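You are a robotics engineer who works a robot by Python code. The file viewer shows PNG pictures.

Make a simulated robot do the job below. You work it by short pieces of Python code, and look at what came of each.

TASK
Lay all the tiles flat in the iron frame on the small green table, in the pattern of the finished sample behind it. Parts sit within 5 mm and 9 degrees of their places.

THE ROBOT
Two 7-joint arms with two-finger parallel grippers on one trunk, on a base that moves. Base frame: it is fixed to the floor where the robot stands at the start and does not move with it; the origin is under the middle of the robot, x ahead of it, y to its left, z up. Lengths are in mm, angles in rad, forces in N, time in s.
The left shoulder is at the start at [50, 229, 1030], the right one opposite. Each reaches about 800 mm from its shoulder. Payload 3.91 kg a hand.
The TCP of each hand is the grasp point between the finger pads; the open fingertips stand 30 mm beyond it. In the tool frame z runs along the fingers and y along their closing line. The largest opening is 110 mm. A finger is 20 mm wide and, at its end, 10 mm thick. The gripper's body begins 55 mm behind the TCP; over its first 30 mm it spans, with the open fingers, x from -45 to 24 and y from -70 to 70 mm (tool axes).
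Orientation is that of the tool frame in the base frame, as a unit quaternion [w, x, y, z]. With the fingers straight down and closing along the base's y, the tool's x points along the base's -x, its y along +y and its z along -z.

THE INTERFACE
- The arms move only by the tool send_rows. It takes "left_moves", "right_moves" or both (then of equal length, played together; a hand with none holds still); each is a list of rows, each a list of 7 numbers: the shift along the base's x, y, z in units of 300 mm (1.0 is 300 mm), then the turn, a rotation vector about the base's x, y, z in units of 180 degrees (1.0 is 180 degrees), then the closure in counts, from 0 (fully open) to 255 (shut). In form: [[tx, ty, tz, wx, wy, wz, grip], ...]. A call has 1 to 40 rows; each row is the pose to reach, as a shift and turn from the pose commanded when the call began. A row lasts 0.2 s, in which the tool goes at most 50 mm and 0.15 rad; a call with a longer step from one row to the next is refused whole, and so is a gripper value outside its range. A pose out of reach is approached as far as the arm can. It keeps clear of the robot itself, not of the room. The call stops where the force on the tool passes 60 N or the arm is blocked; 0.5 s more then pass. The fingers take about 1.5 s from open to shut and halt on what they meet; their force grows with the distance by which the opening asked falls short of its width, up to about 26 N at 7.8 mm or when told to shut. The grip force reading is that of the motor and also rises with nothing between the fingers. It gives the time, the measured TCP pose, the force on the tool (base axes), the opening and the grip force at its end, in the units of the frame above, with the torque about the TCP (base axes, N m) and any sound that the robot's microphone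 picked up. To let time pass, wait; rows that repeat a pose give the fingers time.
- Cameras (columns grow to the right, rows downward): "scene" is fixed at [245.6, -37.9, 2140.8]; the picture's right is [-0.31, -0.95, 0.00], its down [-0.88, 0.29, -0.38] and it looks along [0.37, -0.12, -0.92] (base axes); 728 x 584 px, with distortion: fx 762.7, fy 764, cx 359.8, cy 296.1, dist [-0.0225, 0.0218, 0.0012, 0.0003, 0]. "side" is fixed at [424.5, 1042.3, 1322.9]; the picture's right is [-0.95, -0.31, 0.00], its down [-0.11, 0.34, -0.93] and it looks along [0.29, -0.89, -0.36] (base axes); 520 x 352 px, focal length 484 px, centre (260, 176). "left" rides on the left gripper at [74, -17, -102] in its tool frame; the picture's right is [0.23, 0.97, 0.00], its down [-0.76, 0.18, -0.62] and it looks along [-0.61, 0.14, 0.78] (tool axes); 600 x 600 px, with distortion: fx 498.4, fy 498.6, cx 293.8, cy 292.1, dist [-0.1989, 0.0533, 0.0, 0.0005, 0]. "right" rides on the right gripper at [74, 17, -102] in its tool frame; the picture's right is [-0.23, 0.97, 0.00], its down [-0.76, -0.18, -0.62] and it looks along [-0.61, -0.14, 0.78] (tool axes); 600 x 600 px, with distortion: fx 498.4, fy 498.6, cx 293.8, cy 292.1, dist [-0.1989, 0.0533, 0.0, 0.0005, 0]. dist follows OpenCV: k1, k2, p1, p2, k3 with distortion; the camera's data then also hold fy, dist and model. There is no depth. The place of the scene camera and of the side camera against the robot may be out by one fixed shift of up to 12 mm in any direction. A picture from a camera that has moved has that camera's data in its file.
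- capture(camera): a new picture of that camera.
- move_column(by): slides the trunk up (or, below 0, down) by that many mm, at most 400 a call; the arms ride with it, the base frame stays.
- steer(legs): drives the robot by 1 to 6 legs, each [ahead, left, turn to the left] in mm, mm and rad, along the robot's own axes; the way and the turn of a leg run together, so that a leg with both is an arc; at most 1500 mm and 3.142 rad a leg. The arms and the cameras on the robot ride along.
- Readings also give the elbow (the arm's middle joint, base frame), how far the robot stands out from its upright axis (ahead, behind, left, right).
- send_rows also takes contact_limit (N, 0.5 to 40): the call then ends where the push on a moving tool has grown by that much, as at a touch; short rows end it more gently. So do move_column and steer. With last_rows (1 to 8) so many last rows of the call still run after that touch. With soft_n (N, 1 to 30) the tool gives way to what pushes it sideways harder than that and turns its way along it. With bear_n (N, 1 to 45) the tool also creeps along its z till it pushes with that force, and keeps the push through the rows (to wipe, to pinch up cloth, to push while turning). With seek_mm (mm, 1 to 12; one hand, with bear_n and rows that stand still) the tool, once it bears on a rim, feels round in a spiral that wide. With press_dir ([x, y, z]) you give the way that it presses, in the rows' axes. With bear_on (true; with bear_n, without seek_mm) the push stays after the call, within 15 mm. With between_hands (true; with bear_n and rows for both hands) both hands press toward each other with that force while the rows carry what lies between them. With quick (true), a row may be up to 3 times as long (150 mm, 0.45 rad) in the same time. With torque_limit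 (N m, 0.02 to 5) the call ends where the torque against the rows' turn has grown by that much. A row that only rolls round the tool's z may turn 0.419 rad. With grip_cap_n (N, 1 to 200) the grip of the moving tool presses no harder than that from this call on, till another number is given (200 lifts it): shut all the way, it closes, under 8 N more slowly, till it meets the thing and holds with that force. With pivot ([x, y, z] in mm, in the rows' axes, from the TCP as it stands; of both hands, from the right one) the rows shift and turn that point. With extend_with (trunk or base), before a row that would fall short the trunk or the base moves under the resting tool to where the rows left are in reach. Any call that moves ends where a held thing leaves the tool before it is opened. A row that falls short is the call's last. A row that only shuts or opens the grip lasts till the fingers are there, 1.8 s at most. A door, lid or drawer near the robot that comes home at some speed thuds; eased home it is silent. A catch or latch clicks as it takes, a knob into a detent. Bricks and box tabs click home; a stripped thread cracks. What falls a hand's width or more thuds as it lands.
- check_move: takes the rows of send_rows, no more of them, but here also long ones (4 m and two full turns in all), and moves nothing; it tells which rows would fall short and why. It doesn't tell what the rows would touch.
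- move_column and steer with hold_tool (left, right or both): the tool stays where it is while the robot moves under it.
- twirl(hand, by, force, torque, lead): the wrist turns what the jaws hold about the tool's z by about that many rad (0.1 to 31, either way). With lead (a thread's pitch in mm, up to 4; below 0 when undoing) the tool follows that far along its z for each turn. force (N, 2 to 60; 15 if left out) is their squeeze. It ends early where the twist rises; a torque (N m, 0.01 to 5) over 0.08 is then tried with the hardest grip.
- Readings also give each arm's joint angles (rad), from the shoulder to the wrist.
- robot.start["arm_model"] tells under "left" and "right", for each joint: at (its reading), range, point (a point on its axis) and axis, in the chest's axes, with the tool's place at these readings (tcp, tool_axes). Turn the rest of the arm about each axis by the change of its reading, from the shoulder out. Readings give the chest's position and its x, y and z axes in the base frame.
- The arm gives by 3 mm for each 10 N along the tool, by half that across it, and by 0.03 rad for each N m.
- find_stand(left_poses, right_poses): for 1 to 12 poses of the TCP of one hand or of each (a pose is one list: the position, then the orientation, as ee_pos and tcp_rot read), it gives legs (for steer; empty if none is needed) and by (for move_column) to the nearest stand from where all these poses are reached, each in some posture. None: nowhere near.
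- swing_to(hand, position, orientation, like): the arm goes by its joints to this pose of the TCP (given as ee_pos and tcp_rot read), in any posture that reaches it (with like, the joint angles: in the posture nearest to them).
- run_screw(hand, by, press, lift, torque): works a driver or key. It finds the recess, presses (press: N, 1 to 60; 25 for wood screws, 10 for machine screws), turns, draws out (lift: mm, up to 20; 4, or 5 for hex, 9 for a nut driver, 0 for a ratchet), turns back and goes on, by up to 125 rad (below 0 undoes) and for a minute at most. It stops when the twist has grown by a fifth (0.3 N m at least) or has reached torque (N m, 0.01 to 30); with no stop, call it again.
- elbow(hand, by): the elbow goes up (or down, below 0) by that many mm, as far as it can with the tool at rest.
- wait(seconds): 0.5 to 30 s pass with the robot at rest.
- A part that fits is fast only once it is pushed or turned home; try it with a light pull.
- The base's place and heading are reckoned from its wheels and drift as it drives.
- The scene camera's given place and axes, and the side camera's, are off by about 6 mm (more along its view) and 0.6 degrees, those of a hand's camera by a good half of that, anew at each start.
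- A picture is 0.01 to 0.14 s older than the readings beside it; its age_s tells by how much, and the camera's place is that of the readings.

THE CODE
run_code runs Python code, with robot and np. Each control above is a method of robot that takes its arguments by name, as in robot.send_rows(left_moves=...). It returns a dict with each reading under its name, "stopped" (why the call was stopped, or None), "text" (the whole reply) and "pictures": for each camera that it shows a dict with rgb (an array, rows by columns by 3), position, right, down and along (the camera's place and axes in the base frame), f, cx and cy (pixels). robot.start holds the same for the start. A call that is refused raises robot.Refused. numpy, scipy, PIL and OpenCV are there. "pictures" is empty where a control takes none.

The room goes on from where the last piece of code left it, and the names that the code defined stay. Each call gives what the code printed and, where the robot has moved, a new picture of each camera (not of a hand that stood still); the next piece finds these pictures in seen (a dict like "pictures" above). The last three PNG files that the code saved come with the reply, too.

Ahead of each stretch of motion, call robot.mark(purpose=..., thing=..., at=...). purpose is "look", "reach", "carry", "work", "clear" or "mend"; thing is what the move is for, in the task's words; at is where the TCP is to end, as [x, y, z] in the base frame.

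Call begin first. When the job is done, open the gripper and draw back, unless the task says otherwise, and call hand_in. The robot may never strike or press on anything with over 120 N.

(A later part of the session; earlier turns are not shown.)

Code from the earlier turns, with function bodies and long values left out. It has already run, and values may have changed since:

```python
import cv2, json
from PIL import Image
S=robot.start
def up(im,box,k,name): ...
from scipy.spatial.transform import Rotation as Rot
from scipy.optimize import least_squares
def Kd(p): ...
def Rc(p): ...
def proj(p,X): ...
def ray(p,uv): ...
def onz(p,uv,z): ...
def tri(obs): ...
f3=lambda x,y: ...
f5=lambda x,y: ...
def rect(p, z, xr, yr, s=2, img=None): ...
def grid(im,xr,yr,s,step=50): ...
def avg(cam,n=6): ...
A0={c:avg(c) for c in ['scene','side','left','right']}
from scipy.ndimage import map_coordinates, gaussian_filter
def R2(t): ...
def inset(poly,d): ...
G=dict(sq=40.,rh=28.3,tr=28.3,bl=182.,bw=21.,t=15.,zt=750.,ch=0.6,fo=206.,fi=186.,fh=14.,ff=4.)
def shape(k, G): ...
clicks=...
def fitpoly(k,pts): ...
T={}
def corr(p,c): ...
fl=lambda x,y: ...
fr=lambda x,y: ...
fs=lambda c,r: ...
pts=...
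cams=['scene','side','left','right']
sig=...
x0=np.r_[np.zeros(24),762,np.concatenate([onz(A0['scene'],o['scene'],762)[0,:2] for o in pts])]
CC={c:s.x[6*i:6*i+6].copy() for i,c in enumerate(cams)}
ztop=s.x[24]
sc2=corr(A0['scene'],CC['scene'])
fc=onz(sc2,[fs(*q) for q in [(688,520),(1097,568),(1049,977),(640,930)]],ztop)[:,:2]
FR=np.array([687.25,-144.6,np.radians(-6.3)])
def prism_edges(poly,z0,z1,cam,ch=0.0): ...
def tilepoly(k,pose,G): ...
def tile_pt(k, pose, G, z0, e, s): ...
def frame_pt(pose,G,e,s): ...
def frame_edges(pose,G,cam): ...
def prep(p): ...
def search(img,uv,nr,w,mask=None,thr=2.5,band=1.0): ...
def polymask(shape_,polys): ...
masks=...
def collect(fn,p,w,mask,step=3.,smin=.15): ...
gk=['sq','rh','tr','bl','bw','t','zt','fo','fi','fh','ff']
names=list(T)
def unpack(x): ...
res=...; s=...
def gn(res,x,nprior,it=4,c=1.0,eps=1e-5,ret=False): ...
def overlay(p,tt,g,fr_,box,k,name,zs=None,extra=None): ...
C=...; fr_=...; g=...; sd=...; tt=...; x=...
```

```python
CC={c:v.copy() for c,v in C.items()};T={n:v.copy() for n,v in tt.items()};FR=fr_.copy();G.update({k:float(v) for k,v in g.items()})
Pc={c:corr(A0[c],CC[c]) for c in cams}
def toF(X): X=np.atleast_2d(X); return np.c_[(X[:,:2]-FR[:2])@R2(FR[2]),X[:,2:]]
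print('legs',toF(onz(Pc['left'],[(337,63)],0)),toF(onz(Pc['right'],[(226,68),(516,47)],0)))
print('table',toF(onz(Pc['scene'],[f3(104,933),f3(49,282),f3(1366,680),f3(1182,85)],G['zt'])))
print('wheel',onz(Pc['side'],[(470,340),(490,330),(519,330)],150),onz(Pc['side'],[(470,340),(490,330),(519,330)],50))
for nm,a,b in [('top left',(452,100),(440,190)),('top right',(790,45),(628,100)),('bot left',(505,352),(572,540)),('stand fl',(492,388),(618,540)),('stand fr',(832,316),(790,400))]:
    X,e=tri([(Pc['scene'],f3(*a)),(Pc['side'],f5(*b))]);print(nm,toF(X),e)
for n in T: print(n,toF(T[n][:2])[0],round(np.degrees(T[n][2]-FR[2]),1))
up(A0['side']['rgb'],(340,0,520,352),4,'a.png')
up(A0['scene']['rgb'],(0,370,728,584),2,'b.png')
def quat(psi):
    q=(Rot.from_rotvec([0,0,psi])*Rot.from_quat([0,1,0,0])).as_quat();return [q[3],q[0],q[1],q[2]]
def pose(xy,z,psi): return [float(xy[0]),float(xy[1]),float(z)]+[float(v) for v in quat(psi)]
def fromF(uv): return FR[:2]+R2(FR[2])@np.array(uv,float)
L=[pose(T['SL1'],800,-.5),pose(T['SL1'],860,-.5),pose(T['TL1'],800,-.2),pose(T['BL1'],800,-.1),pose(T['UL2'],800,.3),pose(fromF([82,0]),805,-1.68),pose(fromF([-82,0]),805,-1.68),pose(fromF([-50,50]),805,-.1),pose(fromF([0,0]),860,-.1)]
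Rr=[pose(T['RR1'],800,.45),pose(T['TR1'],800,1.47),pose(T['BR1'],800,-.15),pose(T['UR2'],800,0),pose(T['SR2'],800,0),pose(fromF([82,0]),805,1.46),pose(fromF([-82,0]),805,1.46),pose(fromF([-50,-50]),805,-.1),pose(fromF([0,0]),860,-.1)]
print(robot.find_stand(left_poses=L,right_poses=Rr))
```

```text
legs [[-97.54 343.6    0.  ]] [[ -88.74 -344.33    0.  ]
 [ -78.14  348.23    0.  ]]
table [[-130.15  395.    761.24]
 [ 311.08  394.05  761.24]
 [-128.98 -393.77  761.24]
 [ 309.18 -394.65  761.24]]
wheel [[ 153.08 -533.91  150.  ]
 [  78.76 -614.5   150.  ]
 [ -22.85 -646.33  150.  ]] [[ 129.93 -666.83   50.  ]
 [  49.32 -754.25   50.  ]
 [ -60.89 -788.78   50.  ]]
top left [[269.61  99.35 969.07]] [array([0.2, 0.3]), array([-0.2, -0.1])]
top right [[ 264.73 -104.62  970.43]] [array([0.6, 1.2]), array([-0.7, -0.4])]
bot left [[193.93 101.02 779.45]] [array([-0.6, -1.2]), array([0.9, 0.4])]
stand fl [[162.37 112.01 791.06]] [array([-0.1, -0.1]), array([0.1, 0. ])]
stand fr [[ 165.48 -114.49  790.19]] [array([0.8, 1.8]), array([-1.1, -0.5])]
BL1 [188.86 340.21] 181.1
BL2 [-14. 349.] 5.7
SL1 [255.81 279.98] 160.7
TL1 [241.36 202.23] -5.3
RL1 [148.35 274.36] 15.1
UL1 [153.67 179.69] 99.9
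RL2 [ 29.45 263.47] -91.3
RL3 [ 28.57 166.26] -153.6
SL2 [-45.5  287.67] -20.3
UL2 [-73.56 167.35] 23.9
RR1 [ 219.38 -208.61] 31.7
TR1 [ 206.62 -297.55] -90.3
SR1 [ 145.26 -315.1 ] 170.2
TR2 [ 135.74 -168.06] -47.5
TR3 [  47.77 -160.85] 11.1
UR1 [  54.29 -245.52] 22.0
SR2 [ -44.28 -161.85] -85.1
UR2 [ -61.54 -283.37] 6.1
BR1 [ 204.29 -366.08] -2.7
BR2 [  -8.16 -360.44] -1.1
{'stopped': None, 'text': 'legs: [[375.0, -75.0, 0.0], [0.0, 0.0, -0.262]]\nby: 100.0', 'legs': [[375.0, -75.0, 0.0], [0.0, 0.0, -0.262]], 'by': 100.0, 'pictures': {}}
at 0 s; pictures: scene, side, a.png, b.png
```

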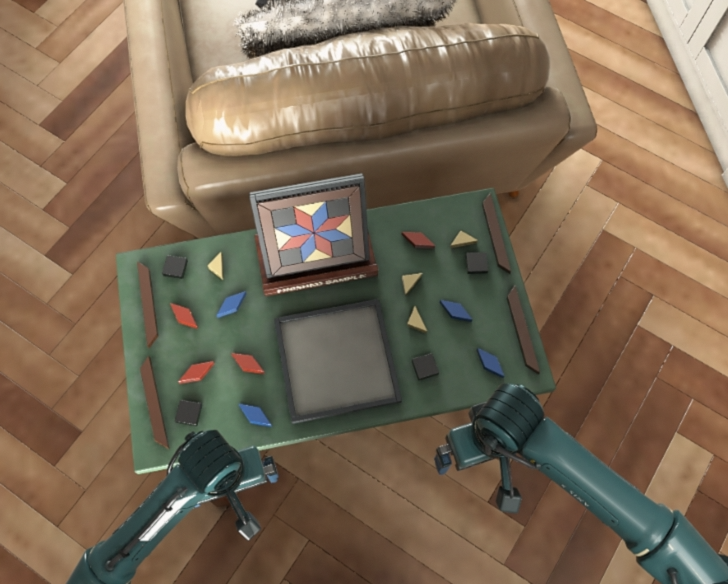

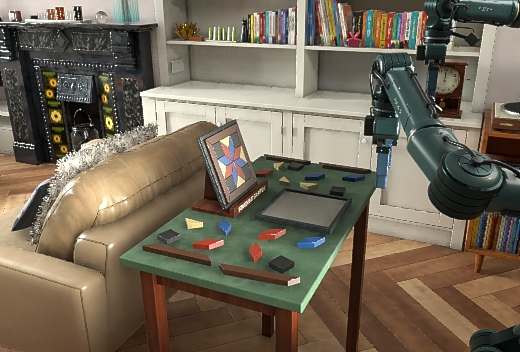

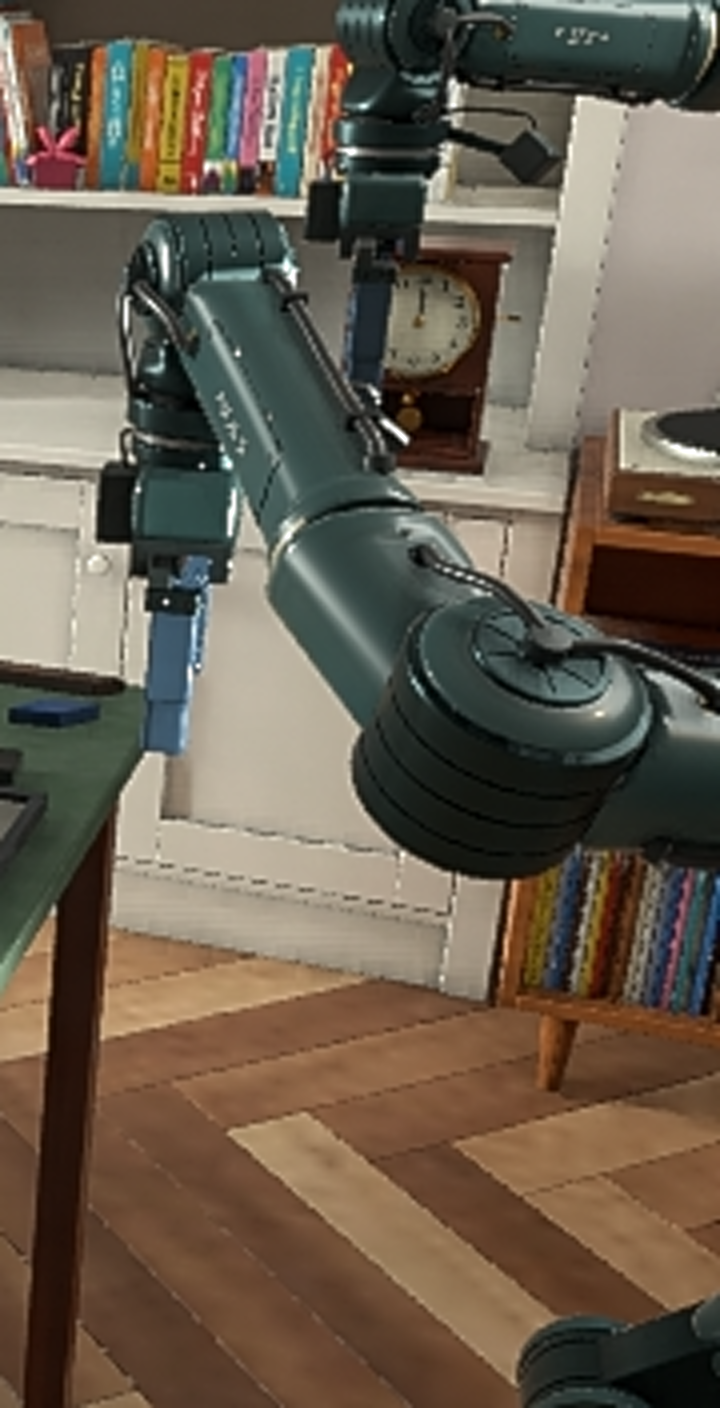

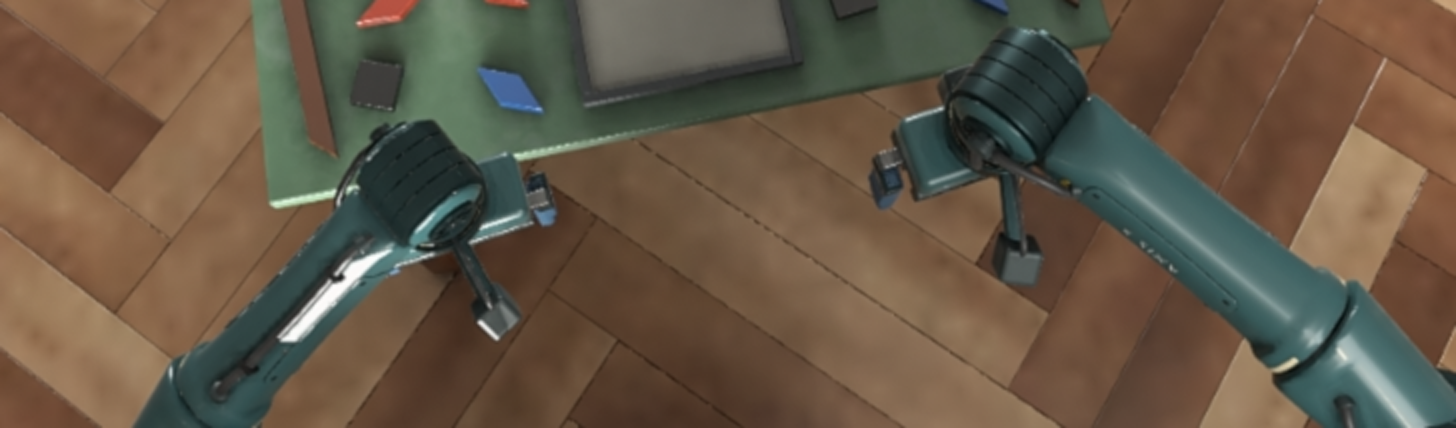

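```python
AM=S['arm_model']
def fk(h,q,full=False):
    m=AM[h];R=np.eye(3);t=np.zeros(3);pts=[];ax=[]
    for i in range(7):
        a=np.array(m['axis'][i]);a=a/np.linalg.norm(a);p=np.array(m['point'][i]);pts.append(R@p+t);ax.append(R@a)
        Ri=Rot.from_rotvec(a*(q[i]-m['at'][i])).as_matrix();t=t+R@(p-Ri@p);R=R@Ri
    P=R@np.array(m['tcp'])+t;Rt=R@np.array(m['tool_axes']).T
    return (P,Rt,np.array(pts),np.array(ax)) if full else (P,Rt)
def Rpsi(psi): return (Rot.from_rotvec([0,0,psi])*Rot.from_quat([0,1,0,0])).as_matrix()
def ik(h,P,psi,q0):
    rg=np.array(AM[h]['range']);q=np.array(q0,float);Rt=Rpsi(psi);mid=rg.mean(1);hw=(rg[:,1]-rg[:,0])/2
    for it in range(80):
        p,R,pts,ax=fk(h,q,True);e=np.r_[(P-p)/300,Rot.from_matrix(Rt@R.T).as_rotvec()]
        J=np.r_[np.cross(ax,p-pts).T/300,ax.T];Jp=J.T@np.linalg.inv(J@J.T+1e-3*np.eye(6))
        dq=Jp@e+(np.eye(7)-Jp@J)@(-.3*((q-mid)/hw)**5)*(it<70)
        q=np.clip(q+dq*min(1,.3/np.abs(dq).max()),rg[:,0],rg[:,1])
    return q,np.linalg.norm(e[:3])*300+np.linalg.norm(e[3:])*300,np.minimum(q-rg[:,0],rg[:,1]-q).min(),pts[3]
tests={'left':[((256,280),-.34),((241,202),-.1),((189,340),0),((-73,167),.42),((-45,288),-.35),((154,180),-1.4),((29,263),-1.57),((82,0),-1.57),((82,0),1.57),((-82,0),-1.57),((-82,0),1.57),((-50,50),0),((0,0),.8),((0,0),-.8)],
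'right':[((219,-209),.55),((207,-298),1.57),((207,-298),-1.57),((204,-366),0),((-61,-283),.1),((-44,-162),.1),((82,0),-1.57),((82,0),1.57),((-82,0),-1.57),((-82,0),1.57),((-50,-50),0),((0,0),.8),((0,0),-.8)]}
for u0,zc in[(-360,1030),(-360,1100)]:
  print(u0,zc)
  for h in tests:
    for uv,psi in tests[h]:
        q,e,m,el=ik(h,np.array([uv[0]-u0,uv[1],805-zc]),psi,S[h+'_joint angles']);print(' ',h,uv,psi,q,round(e,1),round(m,2),el.round()+[0,0,zc])
```

```text
-360 1030
  left (256, 280) -0.34 [ 1.48  0.52 -1.5   0.88  1.49 -1.54  0.01] 0.0 0.47 [ 328.  365. 1006.]
  left (241, 202) -0.1 [ 1.5   0.45 -1.55  1.01  1.52 -1.53  0.46] 0.0 0.48 [ 337.  345. 1009.]
  left (189, 340) 0 [ 1.48  0.85 -1.54  1.28  1.52 -1.52  0.44] 0.0 0.49 [ 269.  448. 1011.]
  left (-73, 167) 0.42 [ 1.53  0.93 -1.68  2.44  1.44 -1.5   1.94] 0.0 0.07 [ 252.  465. 1019.]
  left (-45, 288) -0.35 [ 1.28  1.35 -1.4   2.34  1.45 -1.53  0.64] 0.0 0.17 [ 134.  527. 1009.]
  left (154, 180) -1.4 [ 1.53  0.64 -1.62  1.53  1.54 -1.49 -0.51] 0.0 0.51 [ 310.  399. 1019.]
  left (29, 263) -1.57 [ 1.46  1.12 -1.56  2.08  1.48 -1.52 -0.6 ] 0.0 0.43 [ 203.  499. 1013.]
  left (82, 0) -1.57 [ 1.57  0.25 -1.68  1.59  1.57 -1.46 -0.23] 0.0 0.55 [ 355.  286. 1028.]
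  left (82, 0) 1.57 [ 1.56  0.25 -1.67  1.59  1.56 -1.47  2.91] 0.0 0.09 [ 355.  286. 1024.]
  left (-82, 0) -1.57 [ 1.65  0.25 -1.76  2.15  1.54 -1.39  0.33] 0.0 0.36 [ 355.  285. 1049.]
  left (-82, 0) 1.57 [ 0.88  0.15 -1.14  2.16  1.06 -2.01  3.  ] 119.7 0.0 [295. 257. 841.]
  left (-50, 50) 0 [ 1.62  0.45 -1.74  2.18  1.52 -1.42  1.73] 0.0 0.33 [ 338.  346. 1041.]
  left (0, 0) 0.8 [ 1.6   0.29 -1.72  1.9   1.56 -1.43  2.41] 0.0 0.58 [ 353.  298. 1037.]
  left (0, 0) -0.8 [ 1.61  0.29 -1.72  1.9   1.56 -1.43  0.81] 0.0 0.58 [ 353.  297. 1038.]
  right (219, -209) 0.55 [-1.15  2.57  0.92  1.22 -1.11  1.19 -3.  ] 168.3 0.0 [ 300. -385. 1128.]
  right (207, -298) 1.57 [-1.15  2.37  1.23  1.24 -1.22  1.37 -3.  ] 549.9 0.0 [ 268. -432. 1120.]
  right (207, -298) -1.57 [-1.15  2.57  0.67  1.22 -0.96  1.11 -1.2 ] 26.2 0.0 [ 300. -387. 1124.]
  right (204, -366) 0 [-1.15  2.49  0.65  1.16 -0.96  1.13 -2.93] 24.0 0.0 [ 288. -409. 1118.]
  right (-61, -283) 0.1 [-0.58  2.1   0.28  2.4  -1.52  1.01 -2.19] 0.0 0.11 [ 155. -494. 1154.]
  right (-44, -162) 0.1 [-0.96  2.49  0.76  2.33 -1.47  0.96 -1.79] 0.0 0.07 [ 267. -405. 1165.]
  right (82, 0) -1.57 [-1.15  2.57  1.13  1.72 -1.32  1.15 -0.2 ] 261.9 0.0 [ 300. -383. 1132.]
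  right (82, 0) 1.57 [-1.15  2.57  1.2   1.72 -1.34  1.19 -3.  ] 358.4 0.0 [ 300. -382. 1133.]
  right (-82, 0) -1.57 [-1.15  2.57  1.21  2.23 -1.5   1.14  0.36] 224.9 0.0 [ 300. -382. 1133.]
  right (-82, 0) 1.57 [-1.15  2.57  1.21  2.23 -1.5   1.14 -2.78] 224.8 0.0 [ 300. -382. 1133.]
  right (-50, -50) 0 [-1.15  2.57  1.13  2.21 -1.49  1.13 -1.41] 128.6 0.0 [ 300. -383. 1132.]
  right (0, 0) 0.8 [-1.15  2.57  1.16  1.99 -1.42  1.14 -2.31] 224.6 0.0 [ 300. -382. 1133.]
  right (0, 0) -0.8 [-1.15  2.57  1.16  1.99 -1.41  1.14 -0.71] 224.6 0.0 [ 300. -382. 1133.]
-360 1100
  left (256, 280) -0.34 [ 1.32  0.47 -1.4   0.79  1.38 -1.46 -0.03] 0.0 0.55 [ 327.  353. 1033.]
  left (241, 202) -0.1 [ 1.34  0.41 -1.47  0.94  1.39 -1.45  0.43] 0.0 0.56 [ 334.  335. 1034.]
  left (189, 340) 0 [ 1.29  0.81 -1.45  1.23  1.42 -1.43  0.41] 0.0 0.58 [ 269.  441. 1040.]
  left (-73, 167) 0.42 [ 1.2   0.92 -1.62  2.37  1.17 -1.5   1.9 ] 0.0 0.14 [ 240.  463. 1024.]
  left (-45, 288) -0.35 [ 0.99  1.31 -1.35  2.28  1.24 -1.41  0.63] 0.0 0.23 [ 136.  523. 1049.]
  left (154, 180) -1.4 [ 1.34  0.62 -1.56  1.48  1.4  -1.43 -0.53] 0.0 0.58 [ 307.  393. 1041.]
  left (29, 263) -1.57 [ 1.2   1.08 -1.49  2.03  1.31 -1.43 -0.61] 0.0 0.49 [ 202.  494. 1043.]
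  left (82, 0) -1.57 [ 1.38  0.24 -1.67  1.54  1.39 -1.43 -0.25] 0.0 0.58 [ 350.  282. 1041.]
  left (82, 0) 1.57 [ 1.15  0.23 -1.37  1.54  1.16 -1.65  2.83] 0.0 0.18 [331. 279. 979.]
  left (-82, 0) -1.57 [ 1.41  0.25 -1.81  2.09  1.3  -1.41  0.31] 0.0 0.42 [ 350.  287. 1047.]
  left (-82, 0) 1.57 [ 0.66  0.18 -1.16  2.1   0.78 -2.01  3.  ] 44.9 0.0 [244. 267. 861.]
  left (-50, 50) 0 [ 1.37  0.45 -1.75  2.12  1.27 -1.44  1.71] 0.0 0.39 [ 331.  347. 1039.]
  left (0, 0) 0.8 [ 1.32  0.29 -1.65  1.85  1.3  -1.49  2.38] 0.0 0.52 [ 343.  299. 1024.]
  left (0, 0) -0.8 [ 1.4   0.28 -1.73  1.85  1.35 -1.42  0.8 ] 0.0 0.59 [ 348.  296. 1045.]
  right (219, -209) 0.55 [-1.15  2.57  0.8   1.22 -1.07  1.01 -3.  ] 241.3 0.0 [ 300. -386. 1196.]
  right (207, -298) 1.57 [-1.15  2.35  1.18  1.24 -1.17  1.25 -3.  ] 629.3 0.0 [ 264. -437. 1187.]
  right (207, -298) -1.57 [-1.15  2.57  0.56  1.2  -0.88  0.93 -1.24] 122.5 0.0 [ 300. -389. 1193.]
  right (204, -366) 0 [-1.15  2.57  0.48  1.12 -0.8   0.94 -3.  ] 107.6 0.0 [ 299. -390. 1192.]
  right (-61, -283) 0.1 [-0.86  2.22  0.26  2.34 -1.76  0.78 -2.02] 0.0 0.18 [ 208. -472. 1210.]
  right (-44, -162) 0.1 [-1.15  2.57  0.68  2.27 -1.71  0.85 -1.65] 1.4 0.0 [ 300. -387. 1194.]
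  right (82, 0) -1.57 [-1.15  2.57  1.    1.73 -1.41  0.98 -0.15] 319.5 0.0 [ 300. -384. 1200.]
  right (82, 0) 1.57 [-1.15  2.57  1.05  1.73 -1.4   1.   -3.  ] 399.7 0.0 [ 300. -383. 1200.]
  right (-82, 0) -1.57 [-0.79  2.57  0.41  2.3  -0.03 -0.05 -0.93] 478.0 0.0 [ 251. -391. 1273.]
  right (-82, 0) 1.57 [-1.15  2.57  1.04  2.23 -1.71  1.01 -2.68] 293.1 0.0 [ 300. -383. 1200.]
  right (-50, -50) 0 [-1.15  2.57  0.96  2.19 -1.68  0.98 -1.31] 203.3 0.0 [ 300. -384. 1199.]
  right (0, 0) 0.8 [-1.15  2.57  1.02  1.99 -1.56  0.99 -2.23] 287.7 0.0 [ 300. -384. 1200.]
  right (0, 0) -0.8 [-1.15  2.57  1.02  1.99 -1.56  0.99 -0.63] 287.7 0.0 [ 300. -384. 1200.]
at 0 s; pictures: none, as the robot has not moved
```

```python
for seed in ([1.4,.8,1.5,1.7,-1.4,1.45,-.9],[1.4,.8,1.5,1.7,1.4,-1.45,2]):
    q,e,m,el=ik('right',np.array([352,-360,960-1030.]),0,seed);print(q,e,m,el)
qR=ik('right',np.array([352,-360,960-1030.]),0,[1.4,.8,1.5,1.7,-1.4,1.45,-.9])[0]
for u0,zc in[(-370,1080)]:
    for uv,psi in tests['right']:
        q,e,m,el=ik('right',np.array([uv[0]-u0,uv[1],805-zc]),psi,qR);print(' ',uv,psi,q,round(e,1),round(m,2),el.round()+[0,0,zc])
q0=np.array(S['right_joint angles'])
for s_ in np.linspace(0,1,9):
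    p,R,pts_,ax=fk('right',q0+(qR-q0)*s_,True);print(p+[0,0,1030],R[:,2],pts_[3]+[0,0,1030])
```

```text
[ 2.19 -0.4   1.84  2.07  1.07  1.43  1.78] 111.89489714208409 0.0 [ 293.06 -125.66  163.53]
[ 2.55 -0.4   2.25  2.05  0.8   1.14  2.01] 14.217000274118776 0.0 [ 223.04 -122.28  234.88]
  (219, -209) 0.55 [ 1.71 -0.4   2.19  1.08  1.17  1.16  2.12] 67.8 0.0 [ 341. -123. 1108.]
  (207, -298) 1.57 [ 1.6  -0.39  1.93  1.12  1.39  1.27  0.87] 0.0 0.01 [ 344. -128. 1080.]
  (207, -298) -1.57 [ 1.49 -0.4   1.72  1.12  1.56  1.37  3.  ] 303.9 0.0 [ 342. -126. 1054.]
  (204, -366) 0 [ 1.51 -0.25  1.77  1.05  1.51  1.36  2.35] 0.0 0.15 [ 354. -171. 1058.]
  (-61, -283) 0.1 [ 2.2  -0.4   2.57  2.33  1.61  0.67  1.47] 62.0 0.0 [ 294. -118. 1237.]
  (-44, -162) 0.1 [ 2.38 -0.4   2.57  2.45  1.71  0.6   1.81] 356.6 0.0 [ 261. -118. 1279.]
  (82, 0) -1.57 [ 2.28 -0.4   2.57  2.07  1.42  0.7   3.  ] 431.6 0.0 [ 281. -118. 1256.]
  (82, 0) 1.57 [ 2.39 -0.4   2.57  2.1   1.35  0.66  1.12] 596.7 0.0 [ 261. -118. 1280.]
  (-82, 0) -1.57 [ 2.97 -0.4   2.57  2.51  2.86 -0.37  2.4 ] 833.5 0.0 [ 117. -118. 1362.]
  (-82, 0) 1.57 [ 2.82 -0.4   2.57  2.51  1.91  0.64  0.42] 709.8 0.0 [ 159. -118. 1349.]
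  (-50, -50) 0 [ 2.59 -0.4   2.57  2.51  1.9   0.59  2.03] 607.6 0.0 [ 215. -118. 1319.]
  (0, 0) 0.8 [ 2.6  -0.4   2.57  2.51  1.89  0.59  1.5 ] 727.2 0.0 [ 213. -118. 1320.]
  (0, 0) -0.8 [ 2.67 -0.4   2.57  2.51  1.81  0.52  3.  ] 703.1 0.0 [ 195. -118. 1331.]
[ 393.43 -276.22 1106.01] [ 0. -0. -1.] [ 135.72 -425.79 1254.55]
[ 309.07 -269.15 1216.5 ] [ 0.24  0.52 -0.82] [  61.67 -495.41 1189.34]
[ 174.93 -292.16 1289.15] [ 0.26  0.87 -0.42] [  41.82 -533.7  1089.89]
[  26.67 -346.78 1278.79] [-0.01  1.   -0.07] [  85.49 -535.81  996.7 ]
[ -71.78 -416.32 1179.89] [-0.41  0.91  0.  ] [ 175.17 -501.08  947.52]
[ -70.28 -474.33 1038.47] [-0.68  0.7  -0.22] [ 273.72 -433.32  961.42]
[  32.11 -496.17  925.34] [-0.68  0.45 -0.58] [ 339.98 -340.4  1030.5 ]
[ 186.03 -468.77  891.7 ] [-0.4   0.24 -0.88] [ 346.35 -233.45 1123.02]
[ 324.31 -395.01  940.67] [ 0.01  0.11 -0.99] [ 290.79 -125.59 1196.8 ]
at 0 s; pictures: none, as the robot has not moved
```

```python
for seed in ([1.4,1.2,-1.5,1.7,-1.4,1.45,-.9],[1.4,1.2,-1.5,1.7,1.4,-1.45,2],[1.4,1.2,-1.5,1.7,-1.4,1.45,2],[1.4,1.2,-1.5,1.7,1.4,-1.45,-1]):
    q,e,m,el=ik('right',np.array([352,-360,960-1030.]),0,seed);print(q,e,m,el)
for seed in ([1.4,1.2,-1.5,1.7,-1.4,1.45,2],[1.4,1.2,-1.5,1.7,1.4,-1.45,-1]):
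  qR=ik('right',np.array([352,-360,960-1030.]),0,seed)[0]
  for u0,zc in[(-370,1080)]:
    for uv,psi in tests['right']:
        q,e,m,el=ik('right',np.array([uv[0]-u0,uv[1],805-zc]),psi,qR);print(' ',uv,psi,q,round(e,1),round(m,2),el.round()+[0,0,zc])
  for s_ in np.linspace(0,1,9):
    p,R,pts_,ax=fk('right',q0+(qR-q0)*s_,True);print(p+[0,0,1030],R[:,2],pts_[3]+[0,0,1030])
```

```text
[ 1.92  1.38 -1.54  2.05 -1.33  1.87 -2.44] 2.3397913174785517e-13 0.13674667662706796 [ 122.02 -529.97   26.95]
[ 1.93  1.38 -1.55  2.05  1.81 -1.87  0.7 ] 4.615847364348399e-13 0.1384748816634469 [ 121.82 -529.98   27.42]
[ 2.24  1.38 -1.89  2.05 -1.3   1.81  3.  ] 248.39933467783777 0.0 [ 115.58 -529.53   43.29]
[ 1.93  1.38 -1.55  2.05  1.81 -1.87  0.7 ] 6.312345077633631e-13 0.1384246804422351 [ 121.83 -529.98   27.4 ]
  (219, -209) 0.55 [ 1.52  0.47 -1.79  1.06 -1.49  1.34  3.  ] 52.0 0.0 [ 334. -354. 1062.]
  (207, -298) 1.57 [ 1.44  0.68 -1.63  1.12 -1.6   1.4   2.02] 0.0 0.61 [ 302. -408. 1047.]
  (207, -298) -1.57 [ 2.65  0.04 -2.57  2.16  0.76  0.54  3.  ] 953.2 0.0 [ 212. -231. 1345.]
  (204, -366) 0 [ 1.7   0.7  -2.16  1.05 -1.21  1.19  3.  ] 116.7 0.0 [ 296. -417. 1098.]
  (-61, -283) 0.1 [ 0.71  1.28 -0.97  2.33 -1.9   1.55  3.  ] 306.2 0.0 [ 126. -522. 1010.]
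  (-44, -162) 0.1 [ 0.19 -0.05 -0.31  2.39 -2.86  2.01  3.  ] 363.0 0.0 [ 127. -207.  780.]
  (82, 0) -1.57 [ 2.85 -0.4  -2.57  1.94  1.35  0.45  3.  ] 645.7 0.0 [ 147.  -98. 1344.]
  (82, 0) 1.57 [ 1.46  0.23 -1.69  1.52 -1.67  1.42  2.87] 0.0 0.13 [ 354. -280. 1043.]
  (-82, 0) -1.57 [ 1.54  0.24 -1.84  2.09 -1.74  1.34  0.3 ] 0.0 0.42 [ 355. -284. 1066.]
  (-82, 0) 1.57 [ 0.73  0.18 -1.14  2.09 -2.27  2.01  3.  ] 57.5 0.0 [ 263. -266.  857.]
  (-50, -50) 0 [ 0.08 -0.27 -0.63  2.37 -2.86  2.01  3.  ] 488.3 0.0 [  89. -134.  787.]
  (0, 0) 0.8 [ 0.52 -0.09 -0.74  1.85 -2.8   2.01  3.  ] 167.4 0.0 [ 225. -200.  825.]
  (0, 0) -0.8 [ 2.78 -0.4  -2.57  2.02  1.18  0.51  3.  ] 401.5 0.0 [ 165.  -98. 1337.]
[ 393.43 -276.22 1106.01] [ 0. -0. -1.] [ 135.72 -425.79 1254.55]
[ 358.5  -369.99 1115.51] [ 0.07 -0.   -1.  ] [  65.06 -458.79 1238.49]
[ 319.18 -435.86 1095.18] [ 0.11  0.06 -0.99] [  12.48 -487.23 1198.54]
[ 294.54 -467.63 1053.4 ] [ 0.12  0.16 -0.98] [ -14.28 -510.03 1145.72]
[ 291.75 -467.12 1007.36] [ 0.11  0.25 -0.96] [ -13.35 -526.44 1093.34]
[ 305.65 -443.03  972.02] [ 0.07  0.3  -0.95] [  10.78 -536.22 1053.92]
[ 325.4  -408.33  953.69] [ 0.02  0.28 -0.96] [  48.5  -539.57 1036.29]
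[ 342.14 -376.89  950.92] [-0.01  0.18 -0.98] [  87.47 -537.06 1043.77]
[ 352.05 -360.27  959.99] [ 0.  0. -1.] [ 115.43 -529.51 1073.71]
  (219, -209) 0.55 [ 1.38  0.49 -1.51  1.06  1.44 -1.47  0.03] 0.0 0.54 [ 329. -356. 1029.]
  (207, -298) 1.57 [ 1.37  0.68 -1.49  1.12  1.45 -1.46 -1.13] 0.0 0.55 [ 299. -408. 1030.]
  (207, -298) -1.57 [ 1.36  0.68 -1.47  1.12  1.44 -1.47  2.01] 0.0 0.54 [ 299. -408. 1028.]
  (204, -366) 0 [ 1.35  0.76 -1.45  1.05  1.45 -1.46  0.28] 0.0 0.54 [ 282. -429. 1030.]
  (-61, -283) 0.1 [ 1.1   1.32 -1.4   2.33  1.29 -1.44  0.91] 0.0 0.18 [ 136. -525. 1040.]
  (-44, -162) 0.1 [ 1.36  0.87 -1.66  2.26  1.3  -1.46  1.31] 0.0 0.25 [ 260. -453. 1032.]
  (82, 0) -1.57 [ 1.3   0.23 -1.48  1.52  1.3  -1.58  2.84] 0.0 0.16 [ 345. -281.  998.]
  (82, 0) 1.57 [ 1.44  0.23 -1.67  1.52  1.45 -1.44 -0.27] 0.0 0.57 [ 353. -281. 1037.]
  (-82, 0) -1.57 [ 0.73  0.17 -1.14  2.09  0.87 -2.01  3.  ] 57.8 0.0 [ 262. -265.  856.]
  (-82, 0) 1.57 [ 1.48  0.26 -1.79  2.09  1.37 -1.41  0.29] 0.0 0.42 [ 353. -289. 1048.]
  (-50, -50) 0 [ 1.45  0.45 -1.75  2.11  1.35 -1.43  1.69] 0.0 0.4 [ 335. -347. 1041.]
  (0, 0) 0.8 [ 1.46  0.28 -1.73  1.83  1.42 -1.42  0.77] 0.0 0.59 [ 351. -296. 1043.]
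  (0, 0) -0.8 [ 1.41  0.29 -1.67  1.84  1.38 -1.47  2.36] 0.0 0.54 [ 349. -298. 1029.]
[ 393.43 -276.22 1106.01] [ 0. -0. -1.] [ 135.72 -425.79 1254.55]
[ 412.28 -267.56 1150.01] [ 0.33  0.49 -0.81] [  72.84 -458.05 1238.6 ]
[ 434.97 -302.07 1227.14] [ 0.66  0.68 -0.31] [  25.01 -485.93 1202.8 ]
[ 448.38 -392.06 1280.69] [0.87 0.46 0.17] [  -1.53 -508.5  1155.38]
[ 460.57 -491.9  1258.4 ] [0.96 0.04 0.29] [  -4.6  -525.11 1106.39]
[ 479.03 -533.43 1165.56] [ 0.98 -0.21 -0.01] [  13.57 -535.41 1065.86]
[ 482.04 -491.94 1055.82] [ 0.86 -0.16 -0.48] [  46.79 -539.4  1041.8 ]
[ 438.38 -411.45  979.79] [ 0.52  0.01 -0.86] [  86.15 -537.4  1038.84]
[ 352. -360.  960.] [ 0.  0. -1.] [ 121.83 -529.98 1057.4 ]
at 0 s; pictures: none, as the robot has not moved
```

```python
qB=ik('right',np.array([375,-365,-60.]),0,[1.4,1.2,-1.5,1.7,1.4,-1.45,.7])[0];print(qB)
robot.mark(purpose='reach',thing='brown border tile',at=[379,-364,970])
try:
    r=robot.swing_to(hand='right',position=[379,-364,970],orientation=[0,0,1,0],like=[float(v) for v in qB]);print(r['text'])
except robot.Refused as e: print('refused',e)
```

```text
[ 1.99  1.32 -1.62  1.95  1.81 -1.87  0.66]
clock: 5.5
left_ee_pos: [475.5, 77.3, 1000.7]
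left_tcp_rot: [0.0, 0.0, 1.0, 0.0]
left_ft_force: [-0.8, 0.0, 0.2]
left_wrist_torque: [-0.01, 0.01, 0.0]
left_gripper_width: 110.1
left_finger_force: 0.0
left_joint angles: [1.653, 0.349, -1.168, 1.477, 1.613, -2.007, 1.154]
left_elbow: [346.6, 317.0, 1066.3]
right_ee_pos: [379.0, -364.8, 970.2]
right_tcp_rot: [0.002, 0.002, 1.0, 0.0]
right_ft_force: [-0.4, 0.4, -0.5]
right_wrist_torque: [0.02, -0.02, 0.04]
right_gripper_width: 110.3
right_finger_force: 0.1
right_joint angles: [1.897, 1.316, -1.517, 1.943, 1.789, -1.88, 0.667]
right_elbow: [144.2, -523.4, 1064.6]
trunk travel left (down, up): [-250.0, 253.0]
robot x, y, heading: [4.1, 2.1, -0.003]
stands out: [519.0, 295.0, 388.0, 586.0]
chest position: [0.2, 0.3, 1031.1]
chest axes: [[1.0, 0.0, 0.0], [0.0, 1.0, 0.0], [0.0, 0.0, 1.0]]
at 6 s; pictures: scene, right, side
```

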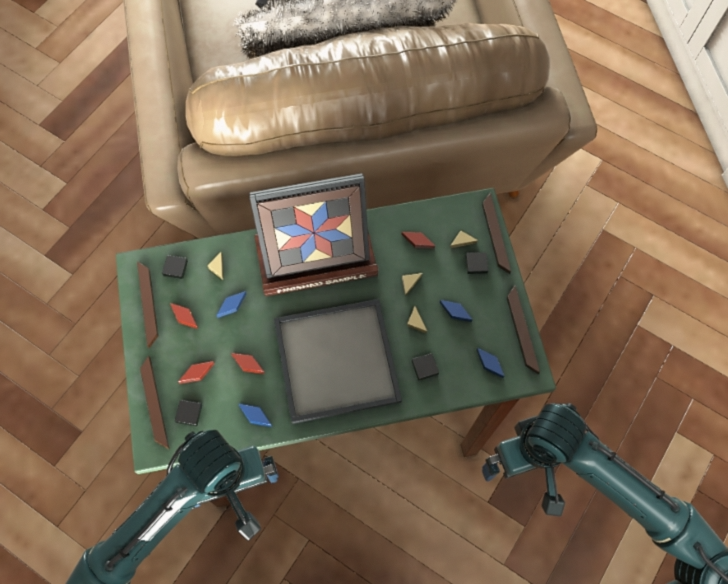

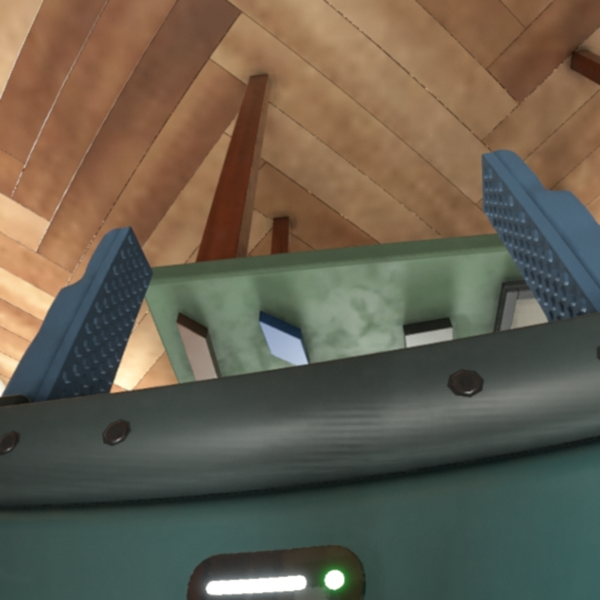

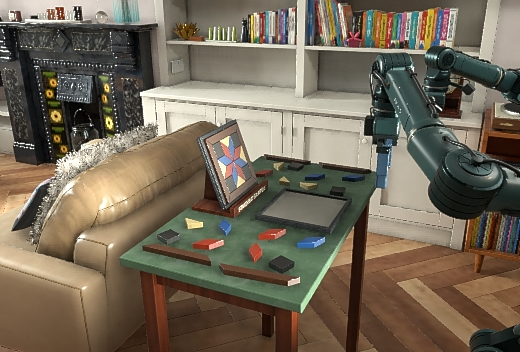

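```python
VW=[]   # saved views: (stand index, camera, picture, readings)
def keep(cam,r,st,n=3):
    p=avg(cam,n);v=dict(st=st,cam=cam,p=p)
    if cam in('left','right'): v.update(pos=np.array(r[cam+'_ee_pos']),rot=np.array(r[cam+'_tcp_rot']),w=r[cam+'_gripper_width'])
    VW.append(v);return v
for c in cams:
    v=dict(st=0,cam=c,p=A0[c])
    if c in('left','right'): v.update(pos=np.array(S[c+'_ee_pos']),rot=np.array(S[c+'_tcp_rot']),w=S[c+'_gripper_width'])
    VW.append(v)
keep('right',r,0)
def leg_to(r,xy,hd):
    x,y,h=r['robot x, y, heading'];th=hd-h;d=R2(-h)@(np.array(xy)-[x,y])
    a=R2(-th/2)@d/np.sinc(th/2/np.pi);return [float(a[0]),float(a[1]),float(th)]
lg=leg_to(r,fromF([-450,0]),FR[2]);print(lg)
robot.mark(purpose='reach',thing='tiles on the green table',at=[*map(float,fromF([-75,-366])),970])
r=robot.steer(legs=[lg]);print(r['text'])
```

```text
[239.1527828108014, -83.08006951554184, -0.1091548992911852]
clock: 7.6
left_ee_pos: [711.5, -68.6, 1000.6]
left_tcp_rot: [0.0, 0.053, 0.999, 0.0]
left_ft_force: [-0.1, -0.3, -0.1]
left_wrist_torque: [0.04, 0.01, -0.02]
left_gripper_width: 110.1
left_finger_force: 0.0
left_joint angles: [1.653, 0.347, -1.168, 1.477, 1.613, -2.007, 1.154]
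left_elbow: [608.8, 183.3, 1063.6]
right_ee_pos: [569.0, -496.9, 970.6]
right_tcp_rot: [0.002, 0.053, 0.999, 0.0]
right_ft_force: [-0.5, -1.0, 1.0]
right_wrist_torque: [0.0, 0.02, -0.01]
right_gripper_width: 110.3
right_finger_force: 0.1
right_joint angles: [1.899, 1.316, -1.517, 1.943, 1.789, -1.88, 0.667]
right_elbow: [317.0, -631.5, 1059.6]
trunk travel left (down, up): [-251.0, 252.0]
robot x, y, heading: [231.0, -94.1, -0.108]
stands out: [519.0, 295.0, 388.0, 586.0]
chest position: [230.9, -95.3, 1030.8]
chest axes: [[0.9944, -0.1056, -0.0002], [0.1056, 0.9944, 0.0], [0.0002, -0.0001, 1.0]]
at 8 s; pictures: scene, right, left, side
```

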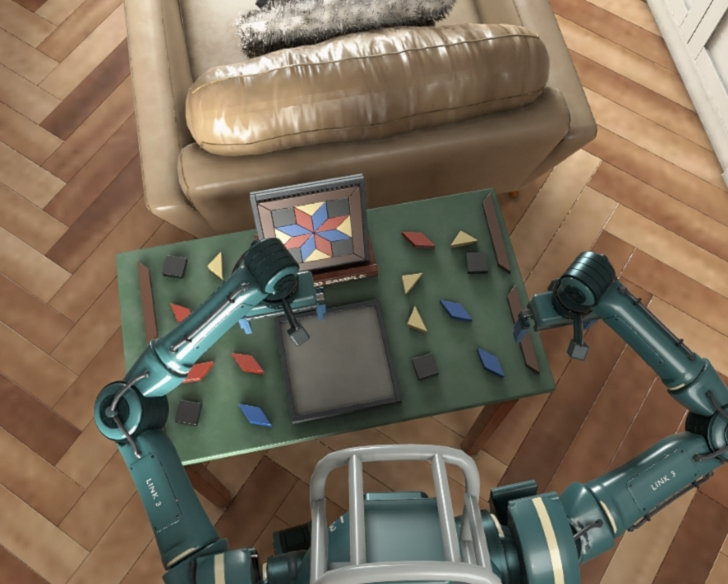

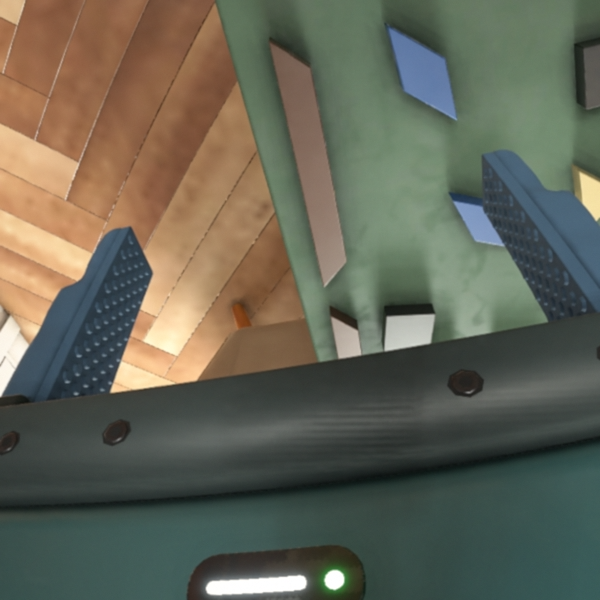

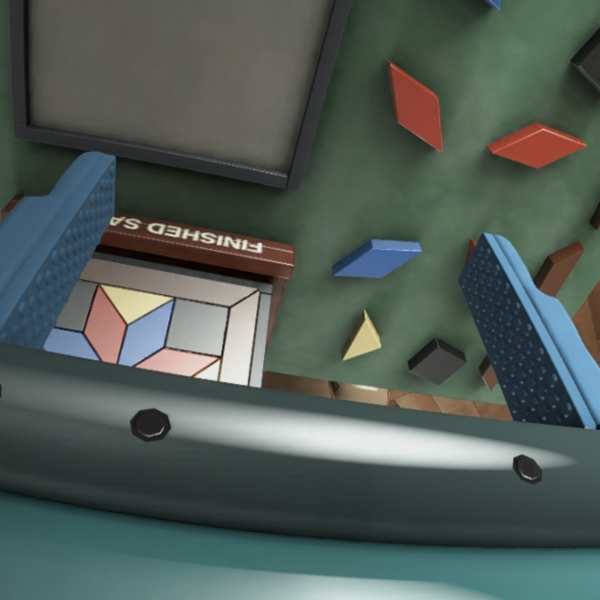

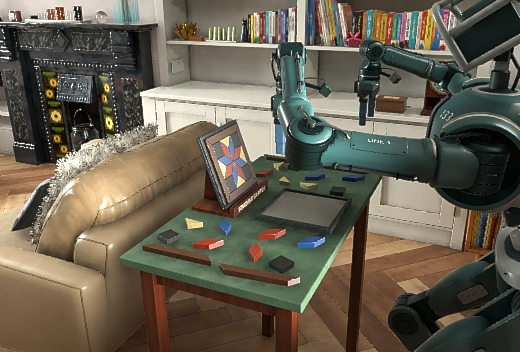

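```python
for c in ('left','right'): keep(c,r,1)
ps=corr(seen['side'],CC['side']);pc=corr(seen['scene'],CC['scene'])
def onv(p,uv,v):
    d=ray(p,uv)[0];o=toF(p['position'])[0];dd=np.r_[d[:2]@R2(FR[2]),d[2]];return o+dd*(v-o[1])/dd[1]
for uv in [(388,315),(420,292),(470,262),(497,240),(495,205),(424,130)]:
    print(uv,onv(ps,uv,100),onv(ps,uv,0),onv(ps,uv,-100))
for z in (200,400,600):print(z,toF(onz(pc,[(535,482),(493,487),(275,535),(365,493),(425,493)],z)))
up(seen['side']['rgb'],(300,60,520,352),4,'a.png');up(seen['scene']['rgb'],(160,400,600,584),3,'b.png')
```

```text
(388, 315) [-260.2   100.    567.93] [-247.86    0.    494.88] [-235.52 -100.    421.83]
(420, 292) [-328.07  100.    654.8 ] [-322.22    0.    590.06] [-316.37 -100.    525.32]
(470, 262) [-424.09  100.    760.45] [-427.44    0.    705.82] [-430.78 -100.    651.19]
(497, 240) [-468.83  100.    825.62] [-476.45    0.    777.22] [-484.07 -100.    728.83]
(495, 205) [-452.87  100.    905.11] [-458.97    0.    864.33] [-465.06 -100.    823.55]
(424, 130) [-293.98  100.   1050.66] [-284.88    0.   1023.81] [-275.77 -100.    996.95]
200 [[-228.98 -451.85  200.  ]
 [-219.85 -344.75  200.  ]
 [-225.65  209.45  200.  ]
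 [-170.56  -26.86  200.  ]
 [-200.27 -173.94  200.  ]]
400 [[-251.37 -399.98  400.  ]
 [-243.17 -303.88  400.  ]
 [-248.38  193.35  400.  ]
 [-198.95  -18.67  400.  ]
 [-225.61 -150.63  400.  ]]
600 [[-273.76 -348.11  600.  ]
 [-266.5  -263.02  600.  ]
 [-271.11  177.26  600.  ]
 [-227.35  -10.47  600.  ]
 [-250.95 -127.32  600.  ]]
at 8 s; pictures: a.png, b.png
```

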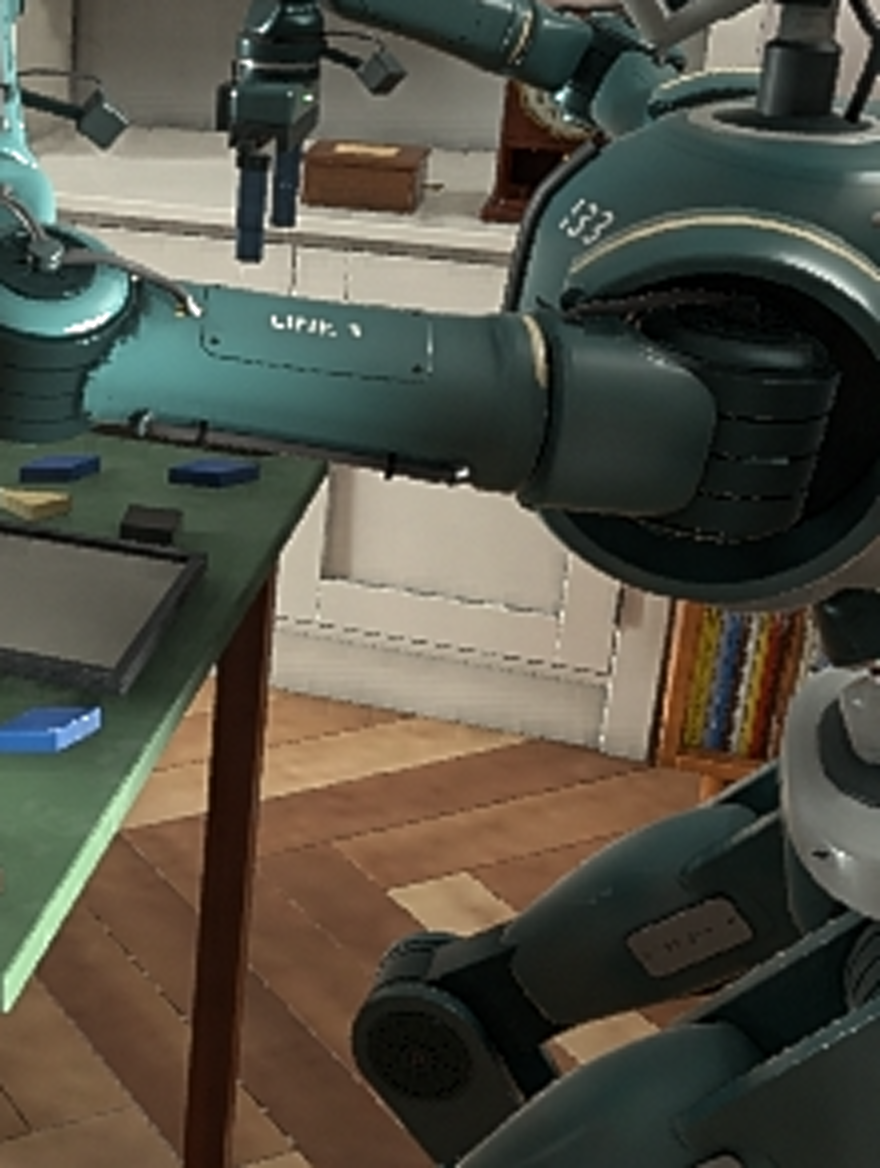

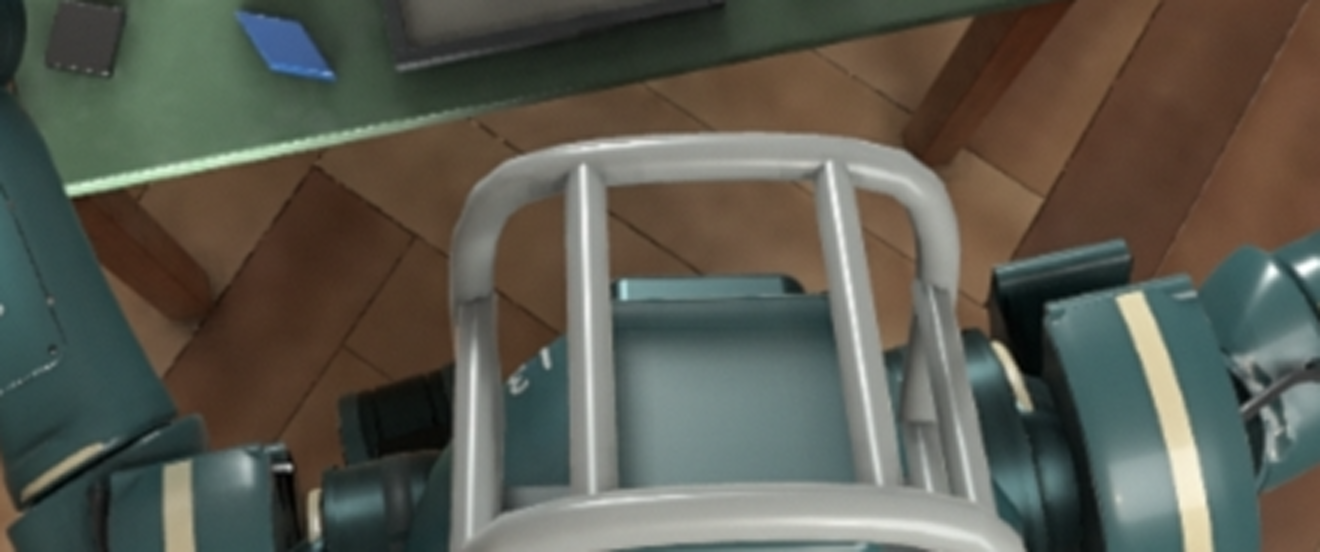

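```python
lg=leg_to(r,fromF([-370,0]),r['robot x, y, heading'][2]);lg[1]=0.;print(lg)
robot.mark(purpose='reach',thing='tiles on the green table',at=[*map(float,fromF([5,-363])),970])
r=robot.steer(legs=[lg]);print(r['text'])
for c in ('left','right'): keep(c,r,2)
print(toF(r['robot x, y, heading'][:2]))
```

```text
[86.96741920454362, 0.0, 0.0]
clock: 8.9
left_ee_pos: [797.1, -77.2, 1000.7]
left_tcp_rot: [0.0, 0.053, 0.999, 0.0]
left_ft_force: [-0.2, 0.4, 0.8]
left_wrist_torque: [0.0, -0.03, -0.04]
left_gripper_width: 110.1
left_finger_force: 0.1
left_joint angles: [1.653, 0.347, -1.168, 1.477, 1.613, -2.007, 1.154]
left_elbow: [696.9, 174.0, 1062.2]
right_ee_pos: [656.3, -506.7, 969.4]
right_tcp_rot: [0.002, 0.053, 0.999, 0.0]
right_ft_force: [0.5, 1.0, -0.1]
right_wrist_torque: [0.04, 0.0, 0.0]
right_gripper_width: 110.3
right_finger_force: 0.1
right_joint angles: [1.897, 1.316, -1.517, 1.943, 1.789, -1.88, 0.667]
right_elbow: [405.0, -641.2, 1063.1]
trunk travel left (down, up): [-251.0, 252.0]
robot x, y, heading: [314.1, -108.7, -0.101]
stands out: [520.0, 295.0, 388.0, 586.0]
chest position: [318.4, -105.3, 1031.7]
chest axes: [[0.9944, -0.1055, -0.0003], [0.1055, 0.9944, 0.0], [0.0003, 0.0, 1.0]]
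[[-372.75   -5.53]]
at 9 s; pictures: scene, right, left, side
```

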